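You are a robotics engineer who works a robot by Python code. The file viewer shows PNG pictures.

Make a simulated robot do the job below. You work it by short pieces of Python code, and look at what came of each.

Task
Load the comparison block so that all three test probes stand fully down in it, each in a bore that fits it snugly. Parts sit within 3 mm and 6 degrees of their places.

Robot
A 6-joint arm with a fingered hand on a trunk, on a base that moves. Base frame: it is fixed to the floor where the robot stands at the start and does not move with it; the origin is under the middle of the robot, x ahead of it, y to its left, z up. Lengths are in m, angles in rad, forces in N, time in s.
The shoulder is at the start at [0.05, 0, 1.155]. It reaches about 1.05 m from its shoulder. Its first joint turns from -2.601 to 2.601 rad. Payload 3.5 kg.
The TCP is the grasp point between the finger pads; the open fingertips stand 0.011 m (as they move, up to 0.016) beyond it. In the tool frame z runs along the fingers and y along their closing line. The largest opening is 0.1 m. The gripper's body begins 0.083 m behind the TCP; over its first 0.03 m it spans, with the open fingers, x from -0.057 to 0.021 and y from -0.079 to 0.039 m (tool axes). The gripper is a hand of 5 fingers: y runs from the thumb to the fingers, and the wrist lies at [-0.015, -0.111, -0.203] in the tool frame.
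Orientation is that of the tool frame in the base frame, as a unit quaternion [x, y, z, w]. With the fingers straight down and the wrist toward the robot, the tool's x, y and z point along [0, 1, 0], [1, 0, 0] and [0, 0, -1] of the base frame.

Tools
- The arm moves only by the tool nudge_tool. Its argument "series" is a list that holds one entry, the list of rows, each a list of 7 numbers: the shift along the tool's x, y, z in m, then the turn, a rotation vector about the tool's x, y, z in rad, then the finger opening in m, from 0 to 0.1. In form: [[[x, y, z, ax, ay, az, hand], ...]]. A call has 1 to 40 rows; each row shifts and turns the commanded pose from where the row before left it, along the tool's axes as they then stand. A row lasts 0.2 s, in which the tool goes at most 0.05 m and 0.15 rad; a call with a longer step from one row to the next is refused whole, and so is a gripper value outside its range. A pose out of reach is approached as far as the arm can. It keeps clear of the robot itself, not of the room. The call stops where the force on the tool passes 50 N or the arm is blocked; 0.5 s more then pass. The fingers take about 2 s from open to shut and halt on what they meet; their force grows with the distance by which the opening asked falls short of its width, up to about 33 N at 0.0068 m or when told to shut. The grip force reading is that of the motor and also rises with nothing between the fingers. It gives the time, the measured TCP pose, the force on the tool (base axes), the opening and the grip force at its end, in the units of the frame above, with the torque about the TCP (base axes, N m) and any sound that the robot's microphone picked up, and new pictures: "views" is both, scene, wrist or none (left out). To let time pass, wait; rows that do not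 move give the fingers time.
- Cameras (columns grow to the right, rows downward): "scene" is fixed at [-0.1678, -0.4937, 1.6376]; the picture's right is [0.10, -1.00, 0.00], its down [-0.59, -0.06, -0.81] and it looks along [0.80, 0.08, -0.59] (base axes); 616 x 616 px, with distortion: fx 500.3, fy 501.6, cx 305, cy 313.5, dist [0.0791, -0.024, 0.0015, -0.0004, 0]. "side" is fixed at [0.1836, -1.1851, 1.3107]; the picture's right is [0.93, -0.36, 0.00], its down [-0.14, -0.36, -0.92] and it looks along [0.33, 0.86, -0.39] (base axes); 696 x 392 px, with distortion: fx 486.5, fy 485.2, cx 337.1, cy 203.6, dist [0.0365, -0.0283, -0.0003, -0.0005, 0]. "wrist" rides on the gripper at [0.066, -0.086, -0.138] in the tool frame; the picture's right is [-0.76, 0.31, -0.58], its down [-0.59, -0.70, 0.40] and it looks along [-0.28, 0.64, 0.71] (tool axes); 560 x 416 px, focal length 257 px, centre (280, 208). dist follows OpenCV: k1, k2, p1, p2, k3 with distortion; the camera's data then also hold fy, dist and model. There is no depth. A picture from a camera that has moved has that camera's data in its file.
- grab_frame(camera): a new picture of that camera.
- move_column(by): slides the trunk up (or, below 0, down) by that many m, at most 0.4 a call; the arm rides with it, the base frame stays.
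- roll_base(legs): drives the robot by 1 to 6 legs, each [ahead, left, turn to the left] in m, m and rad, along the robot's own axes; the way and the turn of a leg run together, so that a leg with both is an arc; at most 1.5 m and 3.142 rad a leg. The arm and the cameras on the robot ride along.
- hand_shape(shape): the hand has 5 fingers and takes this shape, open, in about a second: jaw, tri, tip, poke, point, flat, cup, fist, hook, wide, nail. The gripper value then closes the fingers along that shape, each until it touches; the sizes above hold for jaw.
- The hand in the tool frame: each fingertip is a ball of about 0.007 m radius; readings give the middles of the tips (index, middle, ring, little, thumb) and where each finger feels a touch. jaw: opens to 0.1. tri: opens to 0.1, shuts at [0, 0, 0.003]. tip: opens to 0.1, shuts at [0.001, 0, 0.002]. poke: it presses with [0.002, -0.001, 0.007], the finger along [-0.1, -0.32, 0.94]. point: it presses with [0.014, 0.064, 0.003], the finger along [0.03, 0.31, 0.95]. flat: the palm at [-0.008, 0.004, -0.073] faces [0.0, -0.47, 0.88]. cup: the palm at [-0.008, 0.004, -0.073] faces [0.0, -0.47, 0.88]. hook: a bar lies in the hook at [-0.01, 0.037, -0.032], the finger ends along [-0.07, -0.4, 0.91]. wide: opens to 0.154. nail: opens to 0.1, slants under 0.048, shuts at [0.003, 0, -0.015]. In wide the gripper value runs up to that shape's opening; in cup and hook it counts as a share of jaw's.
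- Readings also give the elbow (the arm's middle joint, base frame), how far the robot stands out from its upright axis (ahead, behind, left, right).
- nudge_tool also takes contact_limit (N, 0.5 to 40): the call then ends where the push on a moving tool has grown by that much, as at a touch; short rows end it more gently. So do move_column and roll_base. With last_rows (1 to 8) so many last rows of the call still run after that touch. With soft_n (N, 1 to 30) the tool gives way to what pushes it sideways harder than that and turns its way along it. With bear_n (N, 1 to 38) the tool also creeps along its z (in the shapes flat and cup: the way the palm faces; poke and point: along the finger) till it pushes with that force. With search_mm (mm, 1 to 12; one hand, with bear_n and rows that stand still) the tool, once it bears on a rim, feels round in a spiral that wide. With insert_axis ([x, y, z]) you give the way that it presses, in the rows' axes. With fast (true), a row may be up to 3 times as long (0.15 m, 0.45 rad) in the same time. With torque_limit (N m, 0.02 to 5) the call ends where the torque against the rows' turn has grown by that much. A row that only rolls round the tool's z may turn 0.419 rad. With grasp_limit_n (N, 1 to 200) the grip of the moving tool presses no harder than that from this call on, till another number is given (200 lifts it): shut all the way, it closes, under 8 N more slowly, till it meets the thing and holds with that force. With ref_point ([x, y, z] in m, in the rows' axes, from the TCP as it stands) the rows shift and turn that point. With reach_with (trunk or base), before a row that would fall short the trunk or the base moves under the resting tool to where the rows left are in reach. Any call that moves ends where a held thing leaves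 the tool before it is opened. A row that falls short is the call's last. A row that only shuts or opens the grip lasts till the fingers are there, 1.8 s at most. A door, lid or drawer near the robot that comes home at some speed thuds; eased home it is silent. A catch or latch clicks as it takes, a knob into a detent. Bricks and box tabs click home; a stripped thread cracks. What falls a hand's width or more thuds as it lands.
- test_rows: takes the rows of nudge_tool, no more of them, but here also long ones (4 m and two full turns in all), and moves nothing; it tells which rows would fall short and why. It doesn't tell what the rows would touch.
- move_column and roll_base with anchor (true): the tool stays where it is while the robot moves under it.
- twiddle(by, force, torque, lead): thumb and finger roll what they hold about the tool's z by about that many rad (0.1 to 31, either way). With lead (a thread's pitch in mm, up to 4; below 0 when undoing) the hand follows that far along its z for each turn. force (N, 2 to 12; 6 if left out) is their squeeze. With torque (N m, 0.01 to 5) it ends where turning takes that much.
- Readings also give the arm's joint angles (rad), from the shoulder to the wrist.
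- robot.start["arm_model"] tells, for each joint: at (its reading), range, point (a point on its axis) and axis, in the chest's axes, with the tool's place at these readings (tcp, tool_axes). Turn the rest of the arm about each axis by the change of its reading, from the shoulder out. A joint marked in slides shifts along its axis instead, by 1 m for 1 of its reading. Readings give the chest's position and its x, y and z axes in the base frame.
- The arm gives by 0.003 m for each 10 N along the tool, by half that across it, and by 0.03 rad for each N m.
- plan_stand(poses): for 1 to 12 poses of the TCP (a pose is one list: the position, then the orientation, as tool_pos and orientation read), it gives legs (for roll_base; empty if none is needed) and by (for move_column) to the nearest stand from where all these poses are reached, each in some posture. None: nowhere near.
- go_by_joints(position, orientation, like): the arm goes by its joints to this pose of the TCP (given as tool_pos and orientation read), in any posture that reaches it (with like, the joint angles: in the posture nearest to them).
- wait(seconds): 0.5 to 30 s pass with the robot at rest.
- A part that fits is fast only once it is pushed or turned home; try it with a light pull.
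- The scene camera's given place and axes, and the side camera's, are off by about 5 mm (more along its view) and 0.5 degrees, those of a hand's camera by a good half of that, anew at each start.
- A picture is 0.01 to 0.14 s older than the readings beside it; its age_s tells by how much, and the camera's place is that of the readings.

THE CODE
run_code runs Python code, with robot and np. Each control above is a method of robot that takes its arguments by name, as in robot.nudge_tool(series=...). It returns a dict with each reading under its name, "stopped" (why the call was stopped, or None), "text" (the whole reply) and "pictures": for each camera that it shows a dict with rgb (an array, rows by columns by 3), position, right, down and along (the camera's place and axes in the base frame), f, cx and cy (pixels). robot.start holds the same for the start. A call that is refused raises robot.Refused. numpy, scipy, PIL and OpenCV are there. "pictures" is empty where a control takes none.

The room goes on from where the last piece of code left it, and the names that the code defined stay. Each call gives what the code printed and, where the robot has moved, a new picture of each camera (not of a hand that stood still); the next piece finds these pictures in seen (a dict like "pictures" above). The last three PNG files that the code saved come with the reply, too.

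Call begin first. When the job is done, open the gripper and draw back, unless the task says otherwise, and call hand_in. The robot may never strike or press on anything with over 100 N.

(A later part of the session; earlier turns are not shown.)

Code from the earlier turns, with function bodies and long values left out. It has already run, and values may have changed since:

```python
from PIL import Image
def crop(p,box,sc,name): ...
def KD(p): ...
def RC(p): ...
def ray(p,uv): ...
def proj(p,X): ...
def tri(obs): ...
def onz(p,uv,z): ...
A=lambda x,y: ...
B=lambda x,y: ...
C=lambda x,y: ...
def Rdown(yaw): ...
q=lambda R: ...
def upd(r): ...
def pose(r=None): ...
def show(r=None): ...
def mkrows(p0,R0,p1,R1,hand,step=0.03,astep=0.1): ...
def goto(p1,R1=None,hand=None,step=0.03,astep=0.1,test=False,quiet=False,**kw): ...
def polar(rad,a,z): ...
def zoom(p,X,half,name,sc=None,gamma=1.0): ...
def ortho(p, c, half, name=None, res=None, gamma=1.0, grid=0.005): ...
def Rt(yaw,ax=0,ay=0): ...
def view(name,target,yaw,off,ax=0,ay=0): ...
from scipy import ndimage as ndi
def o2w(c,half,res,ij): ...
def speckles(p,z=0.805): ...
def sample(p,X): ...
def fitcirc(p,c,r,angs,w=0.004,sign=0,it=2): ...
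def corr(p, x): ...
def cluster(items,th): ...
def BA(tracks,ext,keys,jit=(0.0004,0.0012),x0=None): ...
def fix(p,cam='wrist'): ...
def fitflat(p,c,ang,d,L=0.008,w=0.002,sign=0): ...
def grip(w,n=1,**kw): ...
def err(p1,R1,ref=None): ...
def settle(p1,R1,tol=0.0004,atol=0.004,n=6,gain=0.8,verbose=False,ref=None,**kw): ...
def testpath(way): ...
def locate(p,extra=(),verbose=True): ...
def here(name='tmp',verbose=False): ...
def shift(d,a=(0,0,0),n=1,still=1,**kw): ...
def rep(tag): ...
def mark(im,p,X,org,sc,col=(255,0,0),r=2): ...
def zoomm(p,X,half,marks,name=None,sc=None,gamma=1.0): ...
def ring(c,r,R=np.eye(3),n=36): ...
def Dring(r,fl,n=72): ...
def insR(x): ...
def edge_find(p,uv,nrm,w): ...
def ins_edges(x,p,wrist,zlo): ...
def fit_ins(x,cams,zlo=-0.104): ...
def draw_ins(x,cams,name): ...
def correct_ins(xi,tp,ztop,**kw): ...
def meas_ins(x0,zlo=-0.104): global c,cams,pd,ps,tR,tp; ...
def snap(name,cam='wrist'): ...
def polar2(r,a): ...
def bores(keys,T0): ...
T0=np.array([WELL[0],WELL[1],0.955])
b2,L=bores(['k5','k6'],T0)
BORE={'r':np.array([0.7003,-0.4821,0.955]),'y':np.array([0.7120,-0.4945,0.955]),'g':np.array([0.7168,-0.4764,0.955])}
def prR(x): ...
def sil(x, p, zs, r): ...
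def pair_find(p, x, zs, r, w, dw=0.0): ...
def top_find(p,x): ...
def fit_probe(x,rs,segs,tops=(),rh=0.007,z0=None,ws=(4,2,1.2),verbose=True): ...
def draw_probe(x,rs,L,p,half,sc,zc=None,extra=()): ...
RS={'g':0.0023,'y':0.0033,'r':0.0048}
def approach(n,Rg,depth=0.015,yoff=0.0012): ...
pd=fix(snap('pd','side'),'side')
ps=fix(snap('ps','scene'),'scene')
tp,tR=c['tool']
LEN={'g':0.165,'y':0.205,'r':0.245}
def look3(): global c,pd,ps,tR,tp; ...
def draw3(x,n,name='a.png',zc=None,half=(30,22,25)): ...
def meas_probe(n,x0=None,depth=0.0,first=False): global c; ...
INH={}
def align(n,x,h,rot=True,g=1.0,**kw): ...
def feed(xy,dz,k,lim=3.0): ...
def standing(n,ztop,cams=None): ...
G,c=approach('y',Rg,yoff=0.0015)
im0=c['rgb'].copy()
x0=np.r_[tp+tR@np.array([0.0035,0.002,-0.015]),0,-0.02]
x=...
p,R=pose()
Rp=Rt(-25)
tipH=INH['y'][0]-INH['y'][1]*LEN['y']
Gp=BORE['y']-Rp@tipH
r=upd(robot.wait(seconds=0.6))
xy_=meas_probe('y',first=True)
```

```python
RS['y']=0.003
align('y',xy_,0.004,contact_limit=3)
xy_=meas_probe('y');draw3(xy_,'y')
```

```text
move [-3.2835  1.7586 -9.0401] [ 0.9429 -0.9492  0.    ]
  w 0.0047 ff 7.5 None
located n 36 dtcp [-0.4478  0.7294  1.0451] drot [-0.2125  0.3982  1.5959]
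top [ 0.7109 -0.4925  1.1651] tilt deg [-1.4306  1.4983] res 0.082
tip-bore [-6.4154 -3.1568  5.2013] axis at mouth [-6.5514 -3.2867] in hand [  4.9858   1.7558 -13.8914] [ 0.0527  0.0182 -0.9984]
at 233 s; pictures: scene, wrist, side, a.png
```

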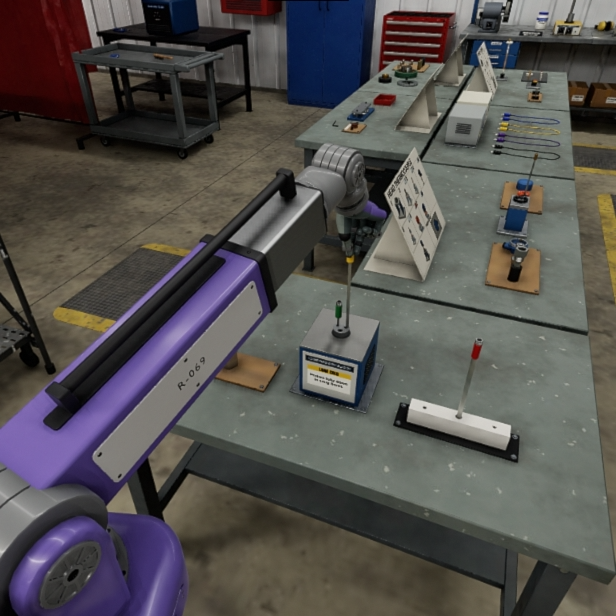

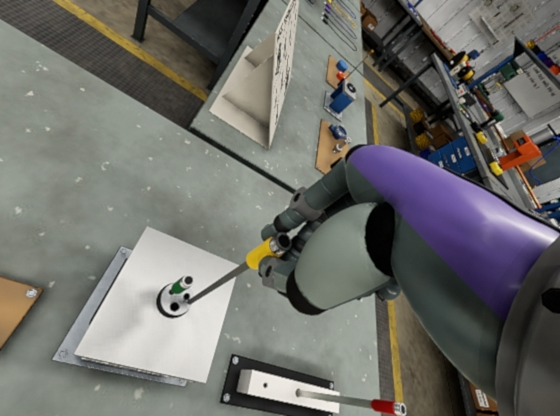

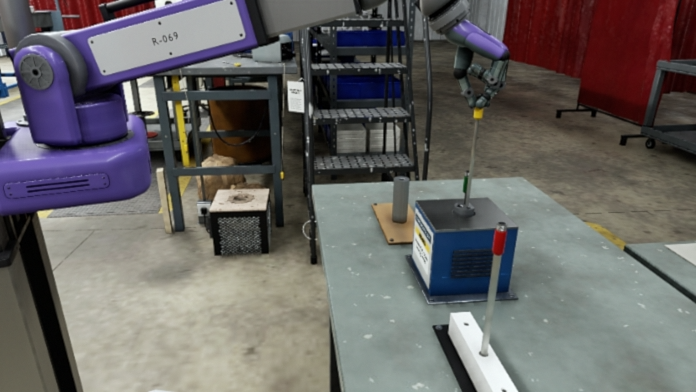

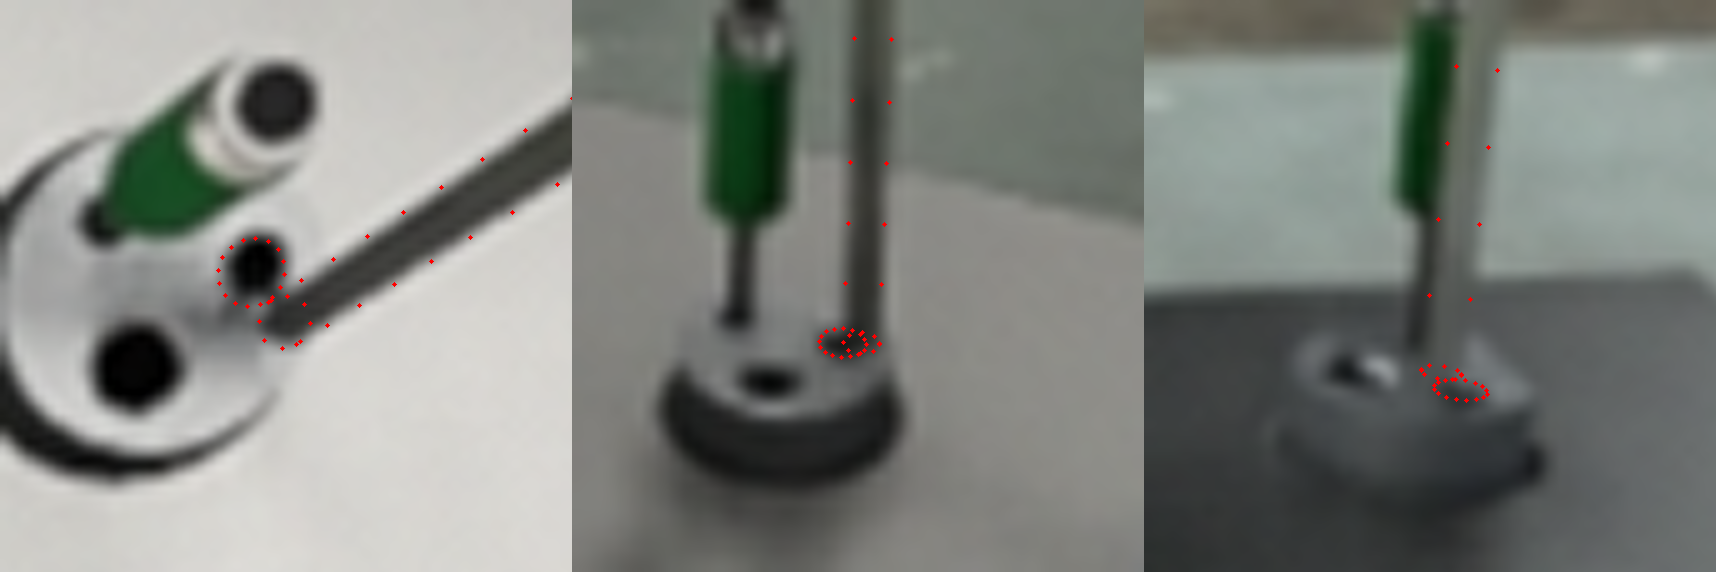

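```python
r=grip(0.0,4,grasp_limit_n=5);print(r['gripper_width'],r['finger_force'],r['fingertips'])
for i in range(3):
    xy_=meas_probe('y',first=True)
    r=upd(robot.wait(seconds=0.8));print(r['gripper_width'],r['finger_force'],r['fingertips'])
xy_=meas_probe('y',first=True);draw3(xy_,'y')
```

```text
0.0041 3.6 [[0.0088, 0.0156, 0.004], [-0.009, 0.0027, 0.002], [-0.0226, -0.0191, -0.0513], [-0.0321, -0.0181, -0.0585], [0.0003, -0.0101, 0.0017]]
located n 35 dtcp [-0.437   0.8171  0.9931] drot [-0.3539  0.5154  1.6374]
top [ 0.7114 -0.4934  1.165 ] tilt deg [-0.6428  1.1257] res 0.077
tip-bore [-4.6359 -1.1829  5.0745] axis at mouth [-4.7356 -1.2399] in hand [  4.2982   2.4517 -13.698 ] [ 0.0371  0.0181 -0.9991]
0.0041 3.1 [[0.0078, 0.0154, 0.0037], [-0.009, 0.0027, 0.002], [-0.0231, -0.019, -0.0497], [-0.0313, -0.0163, -0.0578], [0.0003, -0.0101, 0.0017]]
located n 35 dtcp [-0.4593  0.7314  1.0398] drot [-0.2699  0.4906  1.556 ]
top [ 0.7114 -0.4935  1.1649] tilt deg [-0.6541  1.1922] res 0.074
tip-bore [-4.8202 -1.308   4.9593] axis at mouth [-4.9234 -1.3646] in hand [  4.2436   2.5557 -13.6254] [ 0.0378  0.0191 -0.9991]
0.0041 3.3 [[0.0078, 0.0154, 0.0037], [-0.009, 0.0027, 0.002], [-0.0231, -0.019, -0.0497], [-0.0313, -0.0163, -0.0578], [0.0003, -0.0101, 0.0017]]
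located n 35 dtcp [-0.4884  0.8106  1.0555] drot [-0.3609  0.4534  1.646 ]
top [ 0.7113 -0.4933  1.1652] tilt deg [-0.7445  1.153 ] res 0.053
tip-bore [-4.8235 -1.4428  5.2378] axis at mouth [-4.929  -1.5108] in hand [  4.3838   2.369  -13.89  ] [ 0.039   0.0179 -0.9991]
0.0041 3.7 [[0.0078, 0.0154, 0.0037], [-0.009, 0.0027, 0.002], [-0.0231, -0.019, -0.0497], [-0.0313, -0.0163, -0.0578], [0.0003, -0.0101, 0.0017]]
located n 38 dtcp [-0.4678  0.7329  1.0206] drot [-0.242   0.4418  1.7049]
top [ 0.7112 -0.4932  1.1654] tilt deg [-0.7773  1.1059] res 0.055
tip-bore [-4.7512 -1.4801  5.4157] axis at mouth [-4.8558 -1.5536] in hand [  4.4754   2.194  -14.1048] [ 0.0393  0.0168 -0.9991]
at 237 s; pictures: scene, wrist, side, a.png
```

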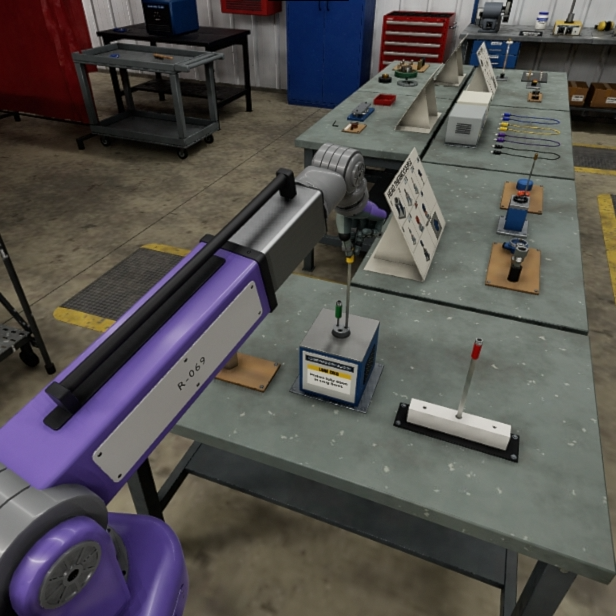

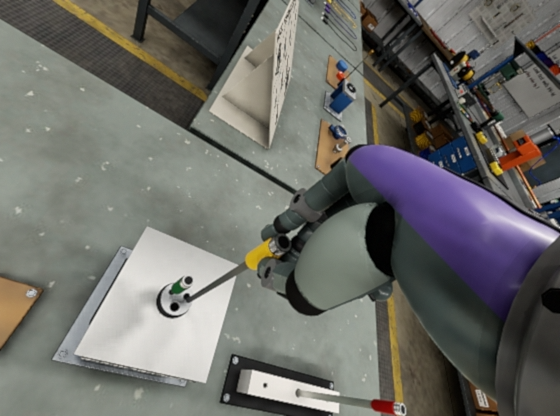

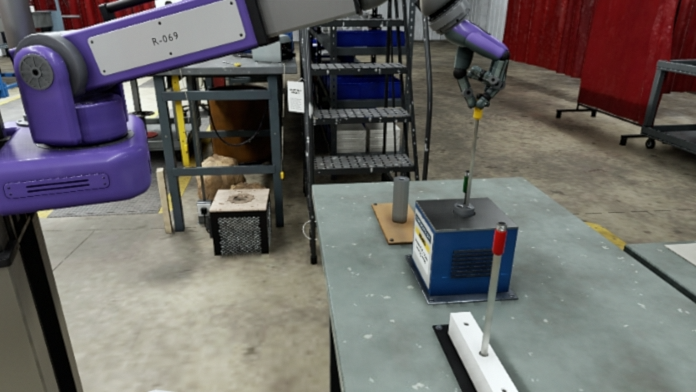

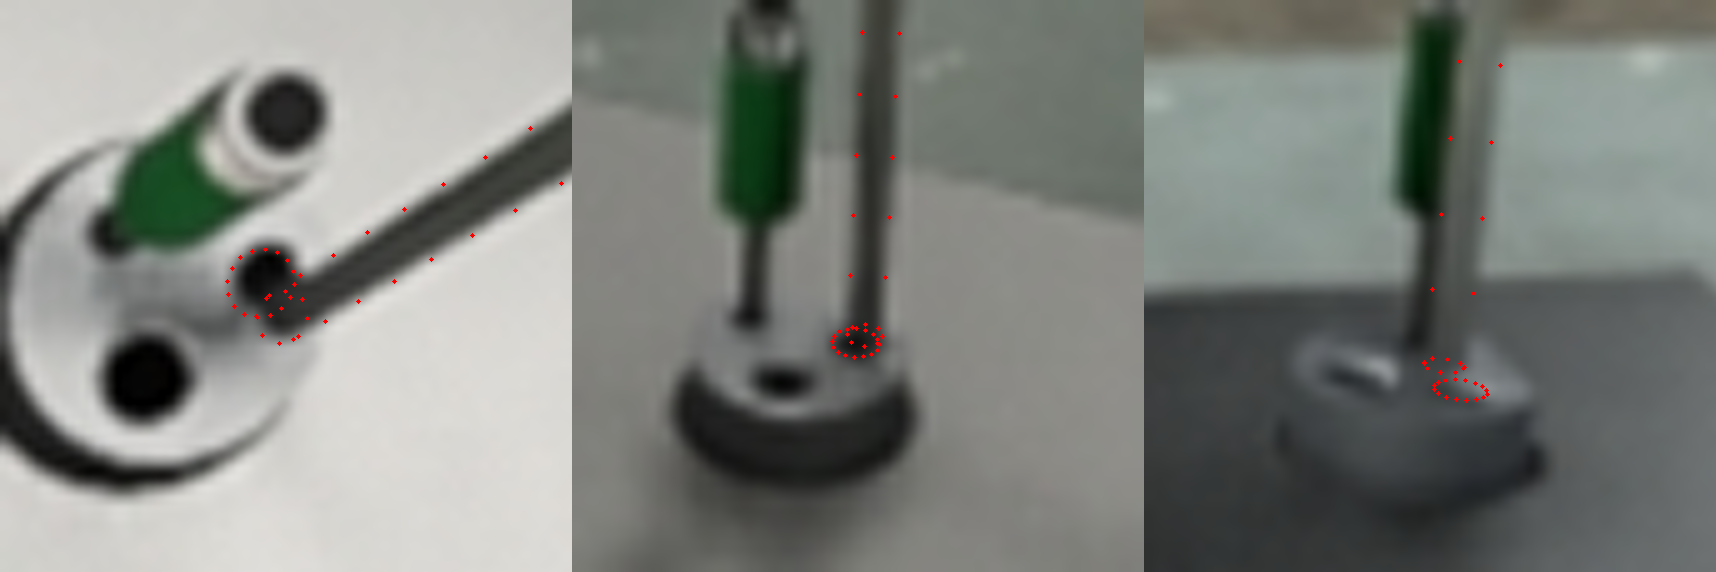

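```python
print('r',fitcirc(c,BORE['r'],0.0053,np.arange(0,360,10),w=0.002,sign=1),BORE['r'])
print('y',fitcirc(c,BORE['y'],0.0036,np.arange(-70,130,10),w=0.002,sign=1),BORE['y'])
print('ins',fitcirc(c,T0,0.0188,np.arange(100,210,5),w=0.0015,sign=-1))
Image.fromarray(np.hstack([ortho(p,T0,0.025,res=0.05/600) for p in (c,ps,L['k6'])])).save('b.png')
```

```text
r (array([ 0.7005, -0.4826,  0.955 ]), np.float64(0.004896625854556971), np.float64(0.00011438195992933154)) [ 0.7003 -0.4821  0.955 ]
y (array([ 0.7129, -0.4951,  0.955 ]), np.float64(0.0037040889492959946), np.float64(6.199997194721182e-05)) [ 0.712  -0.4945  0.955 ]
ins (array([ 0.71  , -0.4846,  0.955 ]), np.float64(0.018631226071652292), np.float64(5.111054897521776e-05))
at 237 s; pictures: b.png
```

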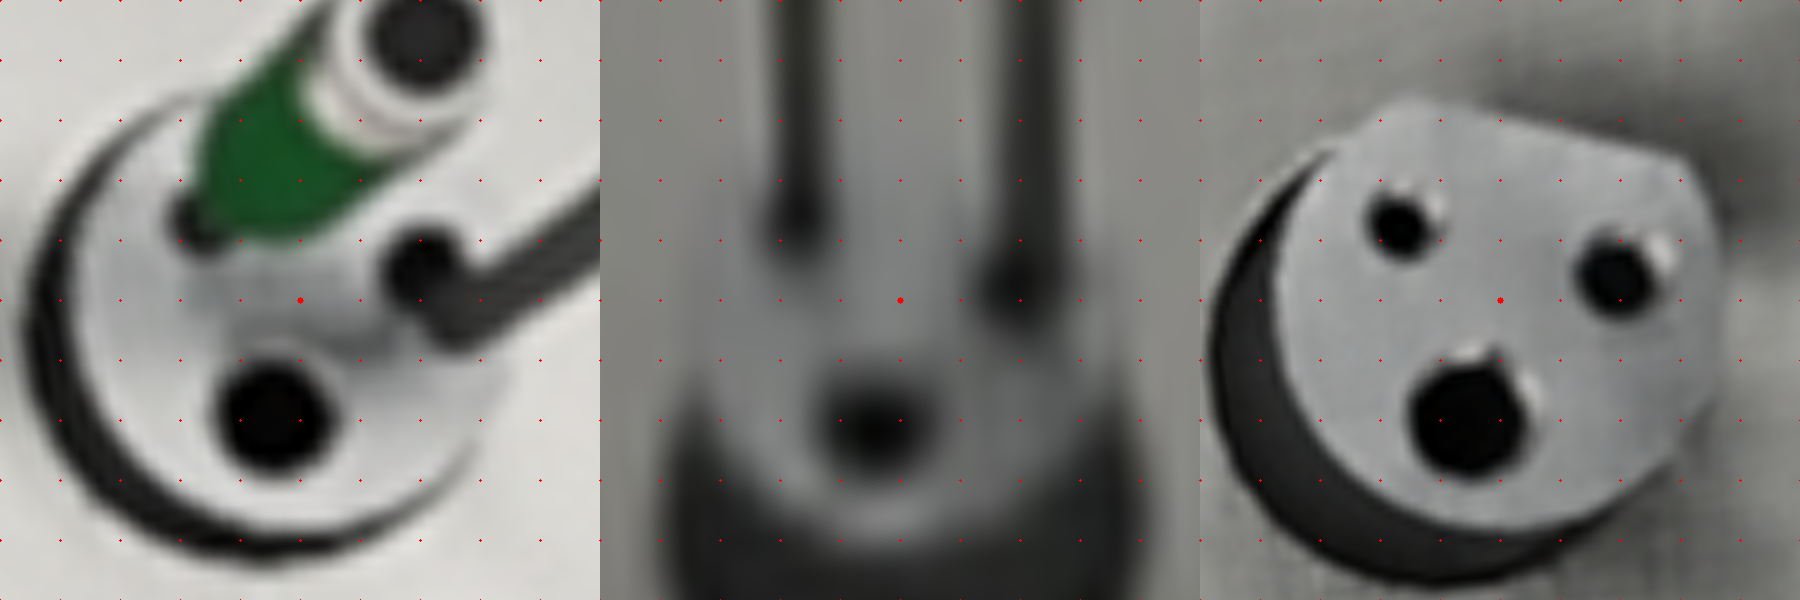

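```python
BORE['y']=np.array([0.7127,-0.4949,0.955]);BORE['r']=np.array([0.7005,-0.4825,0.955])
def off(n,x): return (x[:3]-prR(x)[:,2]*LEN[n]-BORE[n])
align('y',xy_,0.0035,contact_limit=3)
xy_=meas_probe('y',first=True)
for i in range(3):
    if np.hypot(*off('y',xy_)[:2])<0.0009: break
    align('y',xy_,0.003,rot=False,g=0.8,contact_limit=3);xy_=meas_probe('y',first=True)
draw3(xy_,'y')
```

```text
move [ 1.77   -1.5075 -1.9657] [ 0.7773 -1.1059  0.    ]
  w 0.0055 ff 3.1 None
located n 38 dtcp [-0.3612  0.1666  0.394 ] drot [ 1.4833 -0.1225  0.499 ]
top [ 0.7118 -0.4932  1.1643] tilt deg [-1.191  -0.3366] res 0.07
tip-bore [ 0.315  -2.5287  4.3644] axis at mouth [ 0.3407 -2.6195] in hand [  5.3428   1.4199 -15.3276] [ 0.0524  0.0054 -0.9986]
move [-0.252   2.023  -1.3644] [0. 0. 0.]
  w 0.0061 ff 3.3 None
located n 35 dtcp [-0.5066 -0.276   0.1837] drot [-0.3033  0.3258  0.1991]
top [ 0.7126 -0.4925  1.1632] tilt deg [-0.8467 -0.7487] res 0.053
tip-bore [ 2.571  -0.6297  3.2612] axis at mouth [ 2.6136 -0.6779] in hand [  5.1961   1.5168 -15.5166] [ 0.0447  0.0004 -0.999 ]
move [-2.0568  0.5038 -0.2612] [0. 0. 0.]
  w 0.0061 ff 3.7 None
located n 38 dtcp [-0.2535  0.1629  0.153 ] drot [1.1075 0.7496 1.4783]
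top [ 0.7107 -0.4932  1.1608] tilt deg [-0.4124 -0.3371] res 0.095
tip-bore [-0.8396  0.2049  0.7661] axis at mouth [-0.8351  0.1994] in hand [  4.0897   3.2948 -13.0924] [ 0.0406  0.0115 -0.9991]
at 241 s; pictures: scene, wrist, side, a.png
```

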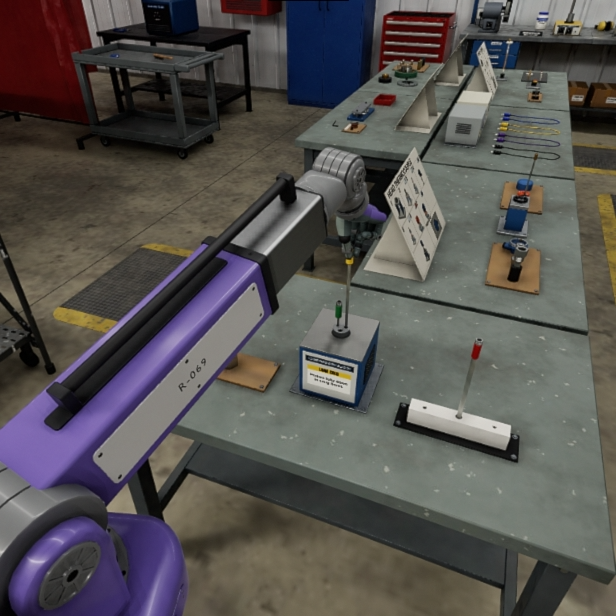

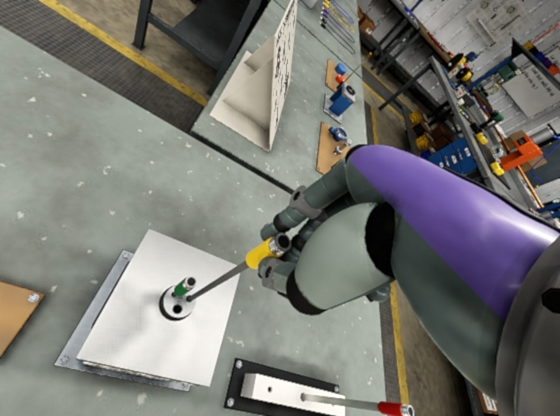

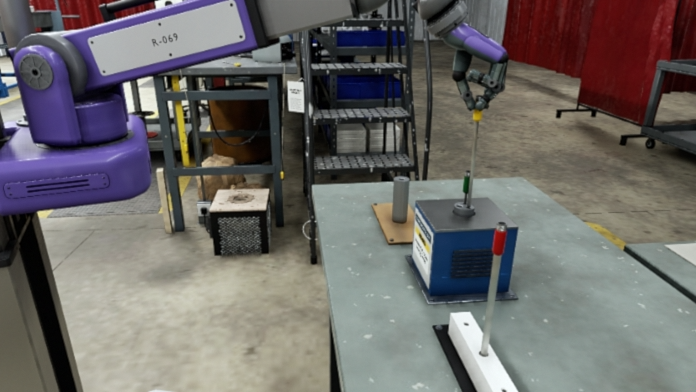

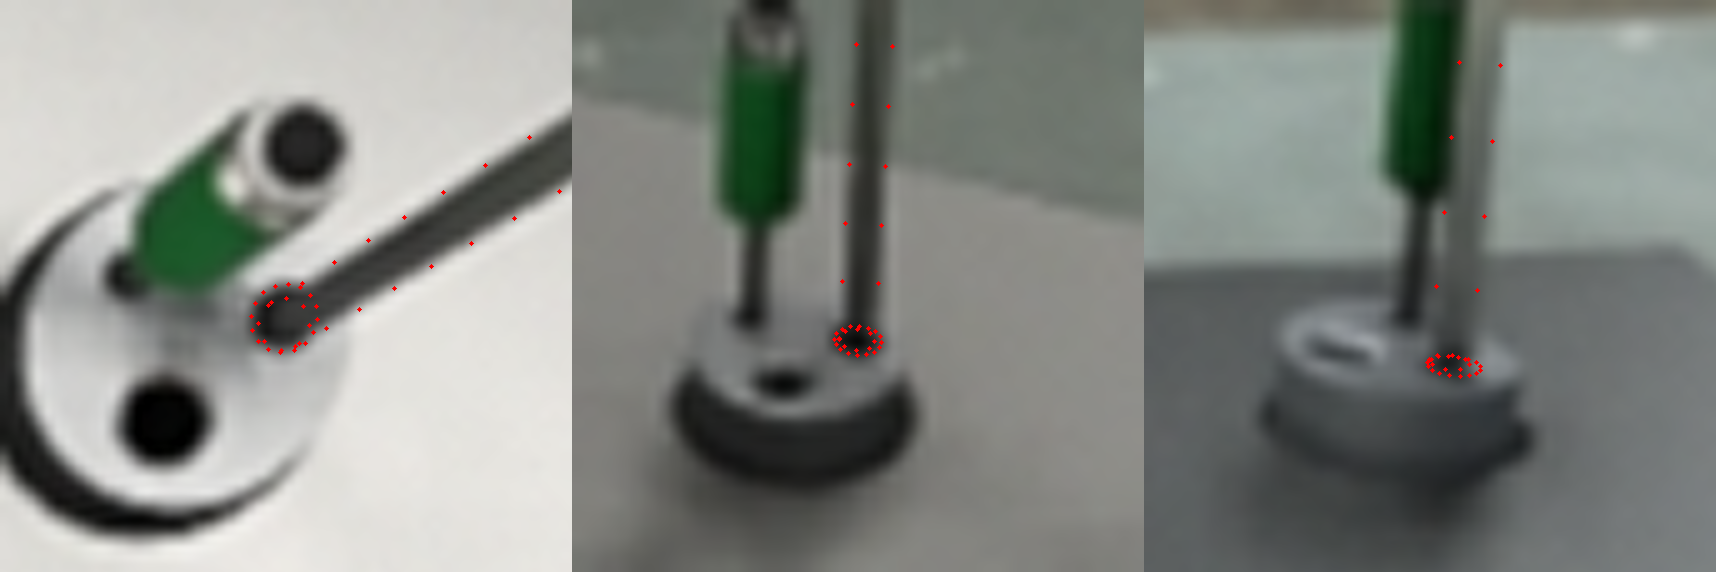

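```python
r=shift([0.0004,-0.0002,-0.008],n=6,still=2,contact_limit=2.2);show();print(r.get('mean force'))
xy_=meas_probe('y',depth=0.008,first=True);draw3(xy_,'y')
```

```text
t 241.8 pos [ 0.7065 -0.4944  1.1457] z [ 0.0333  0.0259 -0.9991] yaw -25.03 F [1.3, 0.7, 0.7] T [-0.01, -0.01, -0.03] w 0.005 ff 3.7 stop stopped in row 4: the force on the tool changed by as much as was asked; the commanded pose now lies on the row's line, as far along as the tool got
None
located n 39 dtcp [-0.601   0.1658 -0.2681] drot [ 0.9353  0.3047 -0.1121]
top [ 0.7139 -0.4968  1.1557] tilt deg [3.8181 2.7525] res 0.247
tip-bore [-8.6335 11.7273 -3.6554] axis at mouth [-8.4575 11.4832] in hand [ 1.9966  6.9539 -9.8012] [-0.0038  0.0909 -0.9959]
at 242 s; pictures: scene, wrist, side, a.png
```

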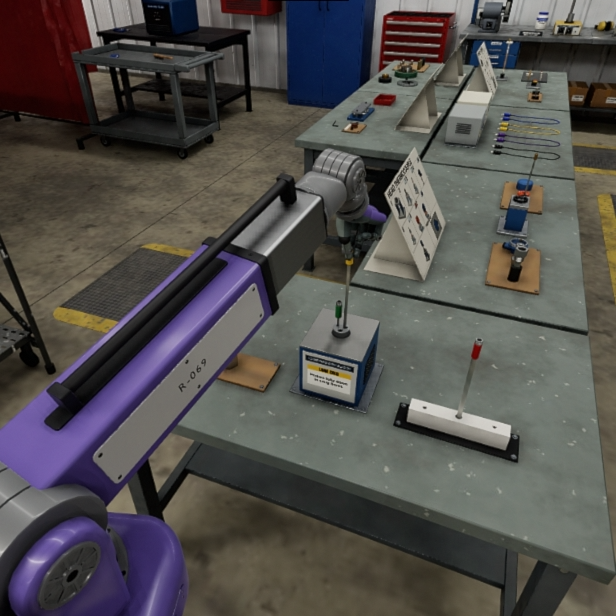

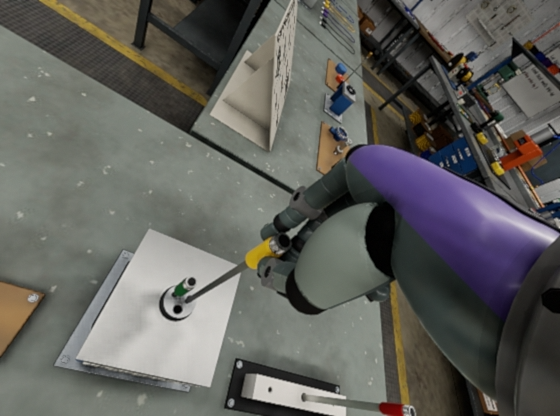

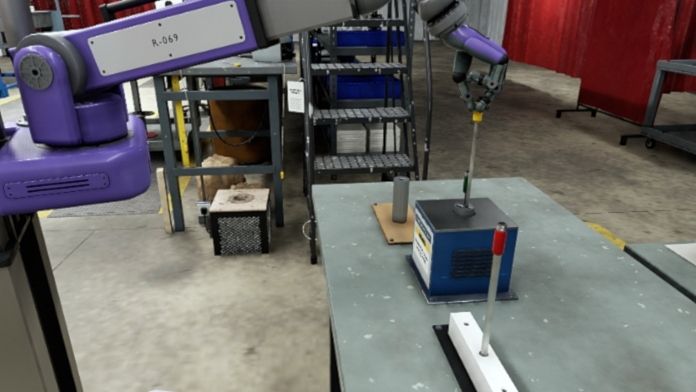

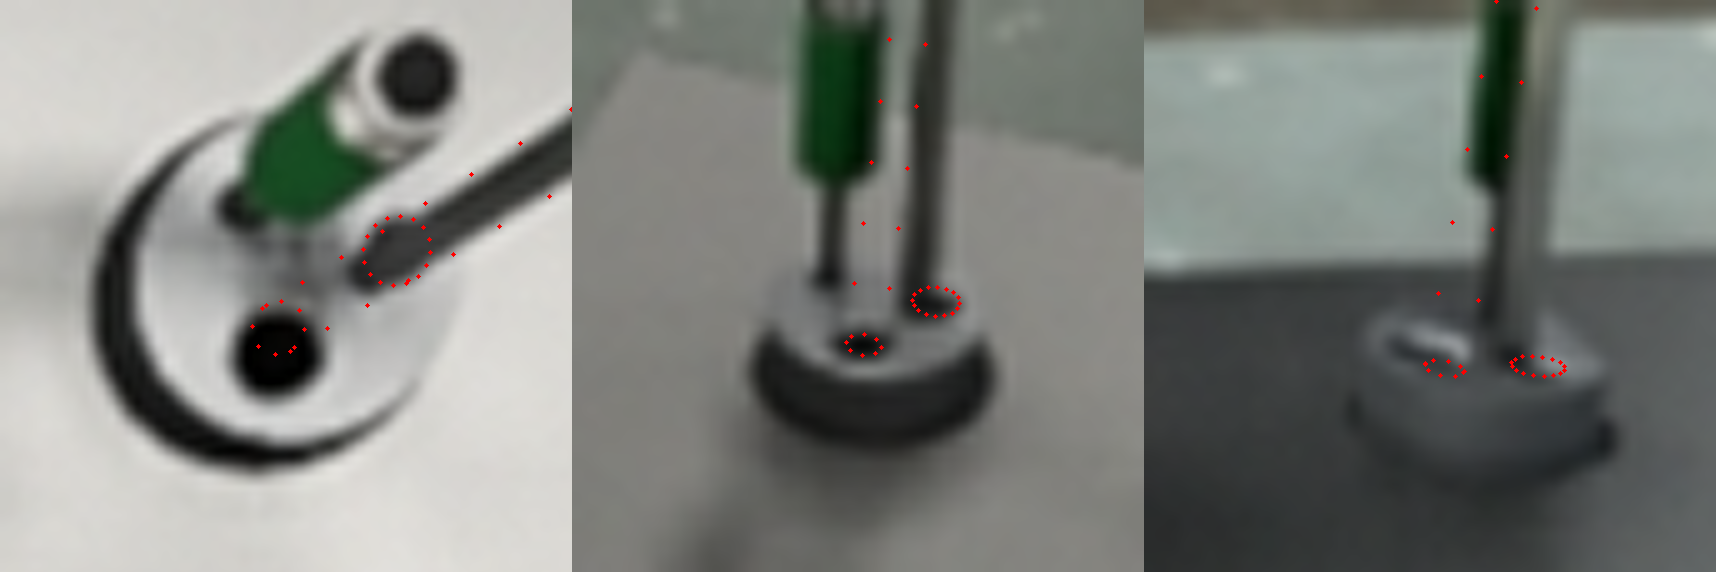

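```python
r=upd(robot.move_column(by=0.004));show()
r=upd(robot.wait(seconds=1.0));print(r['gripper_width'],r['finger_force'],r['fingertips'],r.get('touch'))
def meas2(n,top_in,tipxy,sidemax=None,depth=0.0,ws=(2.5,1.5,1)):
    look3()
    top=tp+tR@np.array(top_in);d=top-np.r_[tipxy,top[2]-LEN[n]];d/=np.linalg.norm(d)
    x=np.r_[top,-d[1],d[0]];L=LEN[n]-depth
    sg=[(c,None,(0.065,L-0.02)),(ps,None,(0.05,L-0.008)),(pd,None,(0.05,sidemax or L-0.012))]
    x=fit_probe(x,RS[n],sg,ws=ws,verbose=False)
    x=fit_probe(x,RS[n],sg,tops=[(c,top_find(c,x)[0])],ws=(1.5,1))
    ax=prR(x)[:,2];INH[n]=(tR.T@(x[:3]-tp),tR.T@ax)
    print('tip-bore',off(n,x)*1000,'in hand',INH[n][0]*1000,INH[n][1],'toolz',tR[:,2]);return x
TOPY=[0.0045,0.0022,-0.0142]
xy_=meas2('y',TOPY,BORE['y'][:2]+[-0.002,0.002],sidemax=0.135);draw3(xy_,'y');draw3(xy_,'y','b.png',zc=0.1,half=(75,60,75))
```

```text
t 242.4 pos [ 0.7062 -0.4952  1.1478] z [ 0.0333  0.0259 -0.9991] yaw -25.03 F [-0.2, 0.1, -0.3] T [-0.03, -0.01, 0.02] w 0.0051 ff 2.8 stop None
0.0051 3.6 [[0.0083, 0.0144, 0.0047], [-0.0088, 0.0016, 0.002], [-0.023, -0.0185, -0.0492], [-0.0326, -0.0166, -0.0572], [0.0001, -0.0092, 0.003]] [[0.0076, 0.0101, 0.0042], [-0.0027, 0.0015, 0.0012], None, None, [0.0021, -0.0035, 0.0024]]
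located n 39 dtcp [ 0.3467 -0.7059  0.2016] drot [-0.55    0.0446  1.139 ]
top [ 0.7108 -0.493   1.1625] tilt deg [-0.7037 -0.3063] res 0.064
tip-bore [-0.7985 -0.6036  2.5624] in hand [  4.3906   2.8046 -13.4363] [ 0.0451  0.0095 -0.9989] toolz [ 0.033   0.0246 -0.9992]
at 243 s; pictures: scene, wrist, side, a.png, b.png
```

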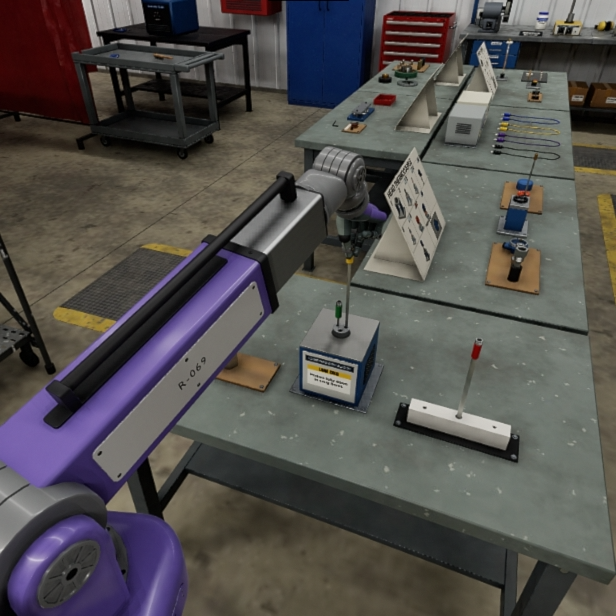

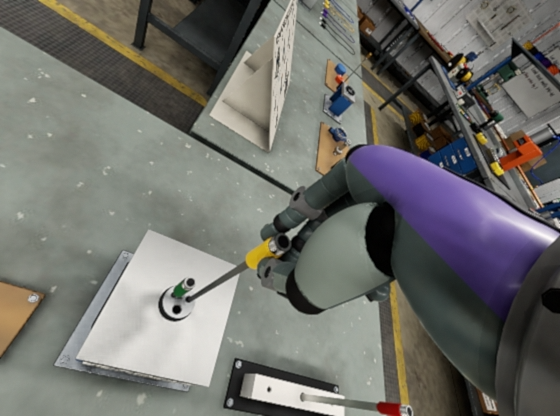

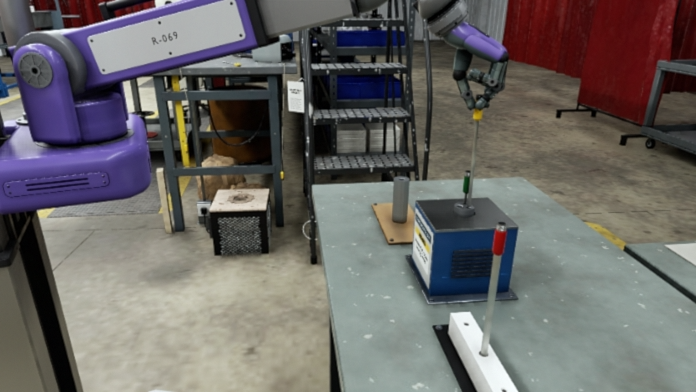

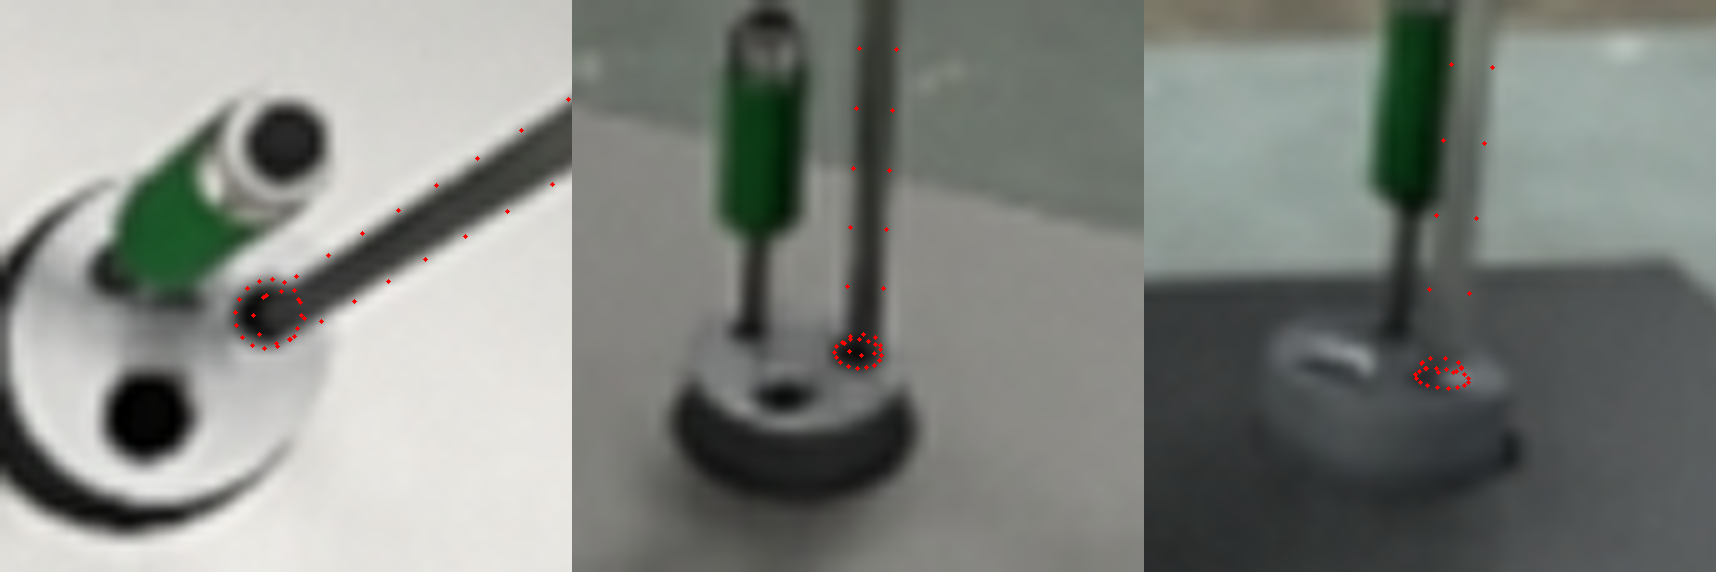

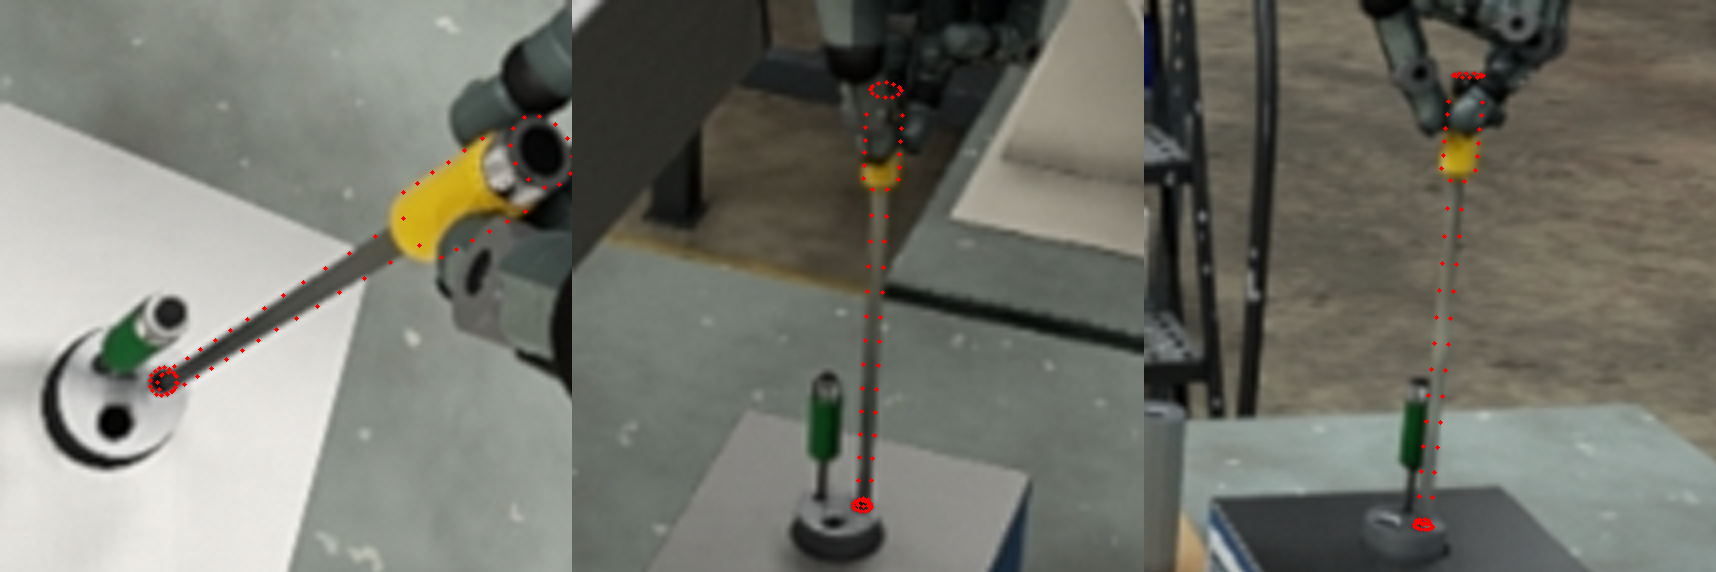

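```python
for i in range(3):
    r=upd(robot.move_column(by=-0.003,contact_limit=2.2));show()
    if r['stopped']:break
r=upd(robot.wait(seconds=0.6));print(r['mean force'])
xy_=meas2('y',TOPY,BORE['y'][:2],sidemax=0.135,depth=0.006);draw3(xy_,'y')
```

```text
t 244.2 pos [ 0.7058 -0.4945  1.146 ] z [ 0.0333  0.0259 -0.9991] yaw -25.03 F [0.6, -0.3, -0.8] T [-0.01, -0.04, -0.02] w 0.0051 ff 3.9 stop None
t 245.2 pos [ 0.7068 -0.4945  1.1443] z [ 0.0333  0.0259 -0.9991] yaw -25.03 F [-0.3, -0.1, 0.9] T [0.01, 0.05, 0.01] w 0.0062 ff 3.3 stop the force on the tool changed by as much as was asked; the commanded pose is now the measured one
[-0.24, -0.41, 0.27]
located n 41 dtcp [-0.5944  0.3022  0.1457] drot [0.1497 0.8473 0.2622]
top [ 0.7118 -0.4926  1.1605] tilt deg [-0.0767  1.533 ] res 0.094
tip-bore [-6.3803  2.0365  0.5919] in hand [  5.0051   2.8995 -15.351 ] [ 0.0493  0.0434 -0.9978] toolz [ 0.0334  0.0251 -0.9991]
at 246 s; pictures: scene, wrist, side, a.png
```

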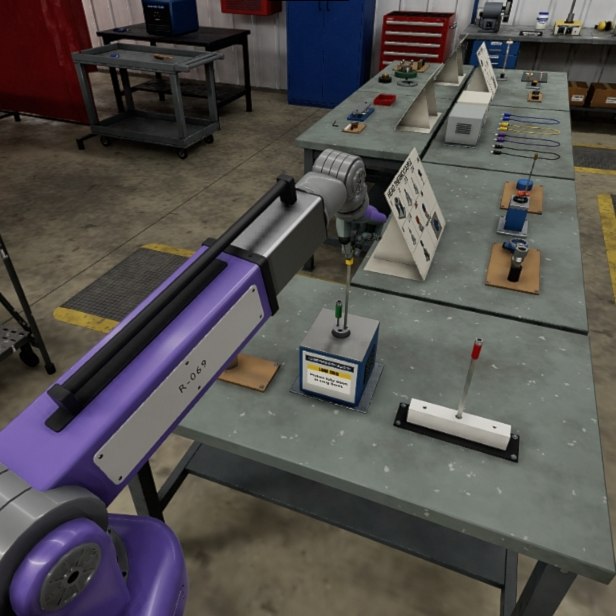

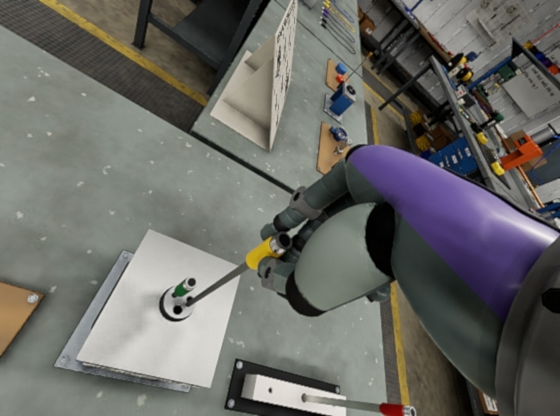

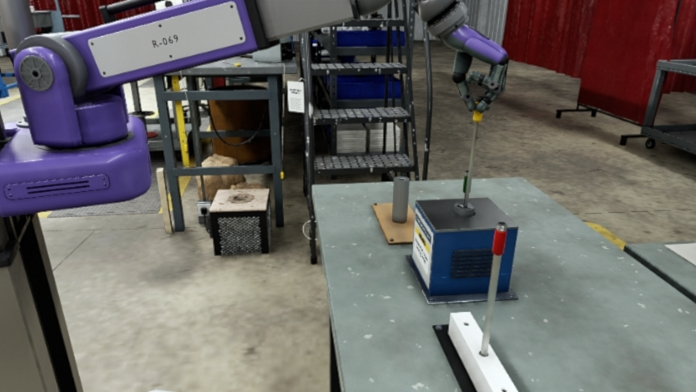

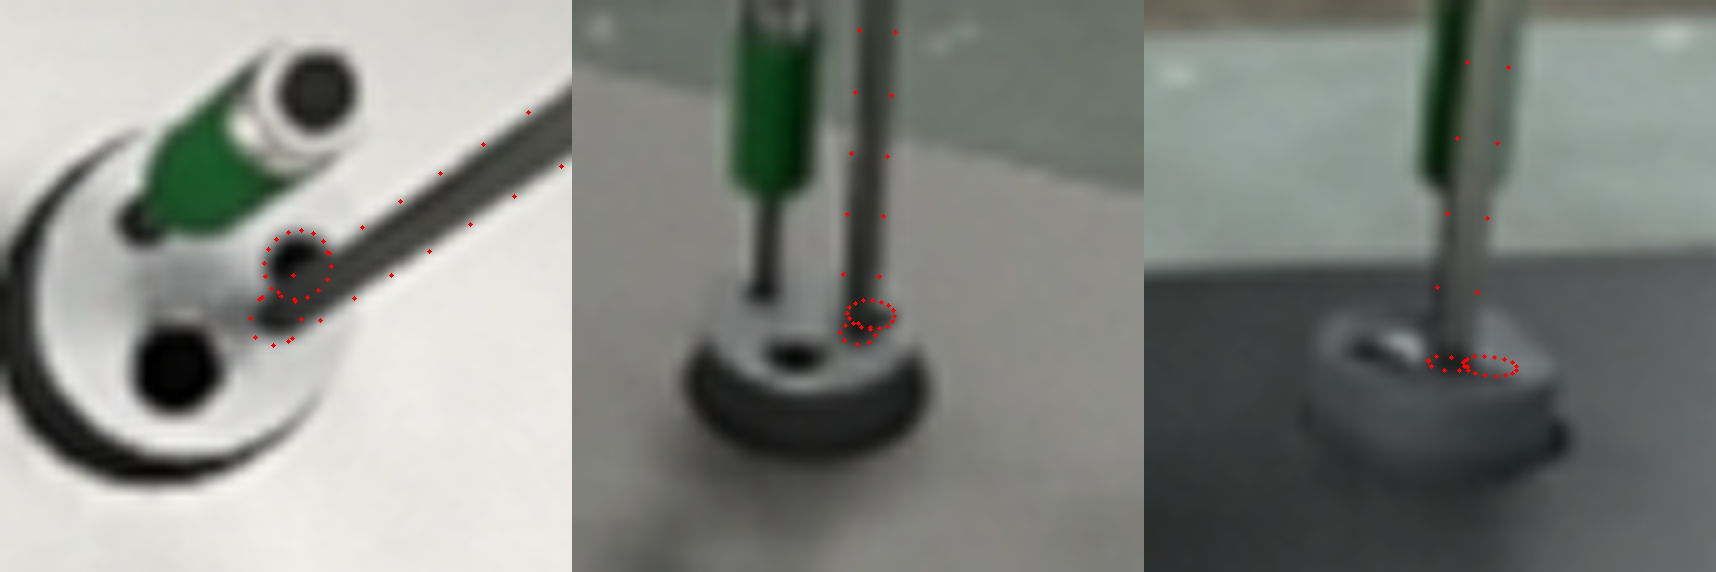

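```python
def tippx(rgb):
    # lateral place of the stem near its tip, in the wrist picture (hand-fixed)
    g=rgb.astype(float).mean(-1);out=[]
    for u in (200,235):
        v0=int(round(297-(u-195)*0.62));col=ndi.gaussian_filter1d(g[v0-9:v0+10,u-1:u+2].mean(1),0.7)
        bg=np.percentile(col,80);w=np.clip((bg-col)/(bg-col.min())-0.3,0,None)
        out.append(round(float(v0-9+(w*np.arange(19)).sum()/w.sum()),2))
    return out
def burst(k=4):
    o=[]
    for i in range(k):
        r=robot.grab_frame(camera='wrist');o.append((r['taken'],tippx(r['pictures']['wrist']['rgb'])))
    print('   ',o)
burst(1)
r=shift([0,0,0.010],n=4,still=0);show();burst(6)
r=upd(robot.wait(seconds=1));burst(2)
r=upd(robot.move_column(by=-0.002,contact_limit=2.2));show();burst(4)
r=upd(robot.move_column(by=0.002));show();burst(4)
r=grip(0.0,3);burst(3)
r=grip(0.0,3);burst(3)
print(r['gripper_width'],r['finger_force'],r['fingertips'],r.get('touch'))
```

```text
[('', [295.69, 271.84])]
t 247.0 pos [ 0.7059 -0.4951  1.1536] z [ 0.0333  0.0259 -0.9991] yaw -25.03 F [0.2, 0.0, 0.0] T [-0.01, 0.0, 0.0] w 0.0061 ff 3.0 stop None
    [('', [294.15, 270.29]), ('', [294.14, 270.3]), ('', [294.15, 270.28]), ('', [294.15, 270.3]), ('', [294.15, 270.28]), ('', [294.15, 270.29])]
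    [('', [294.03, 270.23]), ('', [294.03, 270.24])]
t 248.6 pos [ 0.707  -0.4948  1.1538] z [ 0.0333  0.0259 -0.9991] yaw -25.03 F [-0.9, -0.5, -0.7] T [0.03, 0.02, -0.01] w 0.0061 ff 2.9 stop None
    [('', [294.19, 270.12]), ('', [294.18, 270.1]), ('', [294.18, 270.11]), ('', [294.19, 270.11])]
t 249.3 pos [ 0.7068 -0.4953  1.1531] z [ 0.0333  0.0259 -0.9991] yaw -25.03 F [-0.2, -1.6, 0.0] T [-0.01, 0.0, -0.02] w 0.0061 ff 2.6 stop None
    [('', [293.89, 269.98]), ('', [293.89, 269.98]), ('', [293.89, 270.01]), ('', [293.89, 269.99])]
    [('', [292.33, 269.21]), ('', [292.33, 269.22]), ('', [292.33, 269.22])]
    [('', [292.25, 269.16]), ('', [292.24, 269.16]), ('', [292.25, 269.16])]
0.0056 3.6 [[0.0083, 0.0144, 0.0047], [-0.0089, 0.0035, 0.0031], [-0.0235, -0.0181, -0.0492], [-0.0326, -0.0166, -0.0572], [0.0004, -0.0085, 0.0021]] [[0.0065, 0.0096, 0.0037], [-0.002, 0.0038, 0.0023], None, None, [0.0018, -0.0029, 0.0032]]
at 251 s; pictures: scene, wrist, side
```

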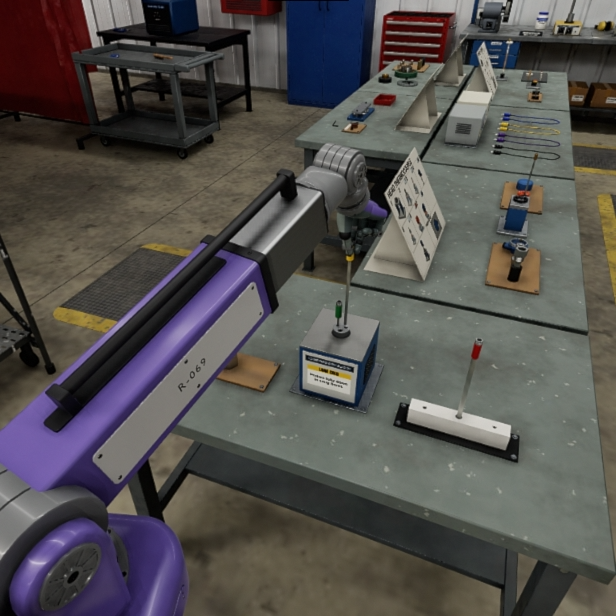

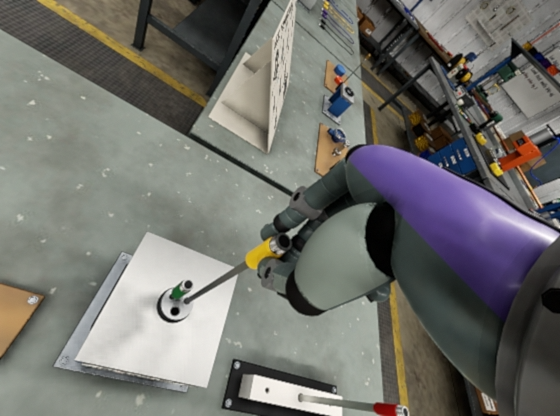

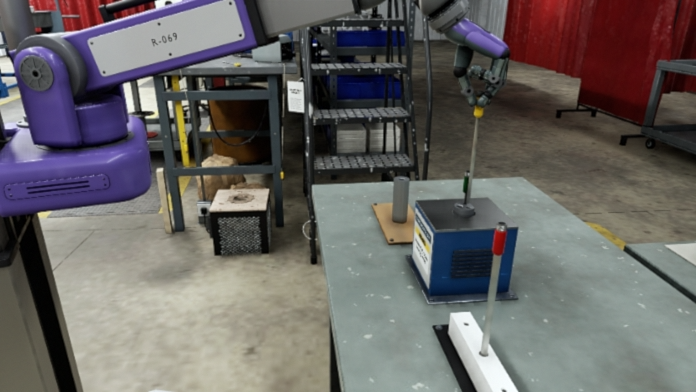

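```python
def servo(n,top_in,bias,h,sidemax,tol=0.0007,k=6,x=None):
    b0=BORE[n].copy()
    if x is None: x=meas2(n,top_in,b0[:2]+[-0.002,0.001],sidemax=sidemax,ws=(3.5,2,1))
    for i in range(k):
        o=off(n,x)
        if np.hypot(*(o[:2]-bias))<tol and abs(o[2]-h)<0.0017: break
        d=np.r_[(np.array(bias)-o[:2])*0.85,h-o[2]]
        r=shift(d,n=2,still=2);print('moved',d*1000,r['finger_force'])
        x=meas2(n,top_in,b0[:2]+o[:2]+d[:2],sidemax=sidemax,ws=(3.5,2,1))
    return x
xy_=servo('y',[0.0047,0.0025,-0.0145],[0.0009,-0.0005],0.003,0.135);draw3(xy_,'y')
```

```text
located n 37 dtcp [-0.0951 -0.6238 -1.2676] drot [-0.7231  1.4468  0.5534]
top [ 0.7115 -0.4929  1.1703] tilt deg [0.0485 0.1301] res 0.051
tip-bore [-1.7062  2.1729 10.2749] in hand [  5.0717   1.9011 -15.6659] [ 0.0369  0.0212 -0.9991] toolz [ 0.0325  0.0254 -0.9992]
moved [ 2.2152 -2.272  -7.2749] 2.9
located n 38 dtcp [ 0.7237  0.2556 -0.3385] drot [ 2.2474 -1.7543  1.2473]
top [ 0.7137 -0.4938  1.1634] tilt deg [-0.1932  0.0162] res 0.052
tip-bore [0.9289 0.4311 3.4071] in hand [  5.1494   1.7426 -15.8747] [ 0.0394  0.0173 -0.9991] toolz [ 0.032   0.0251 -0.9992]
moved [-0.0246 -0.7914 -0.4071] 3.1
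located n 40 dtcp [-0.5036 -0.2283  0.2928] drot [-0.7502  1.2004  1.7632]
top [ 0.7137 -0.4959  1.1611] tilt deg [-0.2094  0.2565] res 0.06
tip-bore [ 0.0877 -1.7625  1.0987] in hand [  4.7782   2.4789 -14.7658] [ 0.0417  0.022  -0.9989] toolz [ 0.033   0.0249 -0.9991]
moved [0.6904 1.0731 1.9013] 3.0
located n 38 dtcp [-0.05   -0.3612 -0.5963] drot [0.4629 0.201  0.2334]
top [ 0.7129 -0.4944  1.1636] tilt deg [-0.306  -0.0541] res 0.073
tip-bore [ 0.3964 -0.6273  3.6333] in hand [  5.3357   1.1914 -14.5847] [ 0.0412  0.016  -0.999 ] toolz [ 0.0328  0.0253 -0.9991]
at 253 s; pictures: scene, wrist, side, a.png
```

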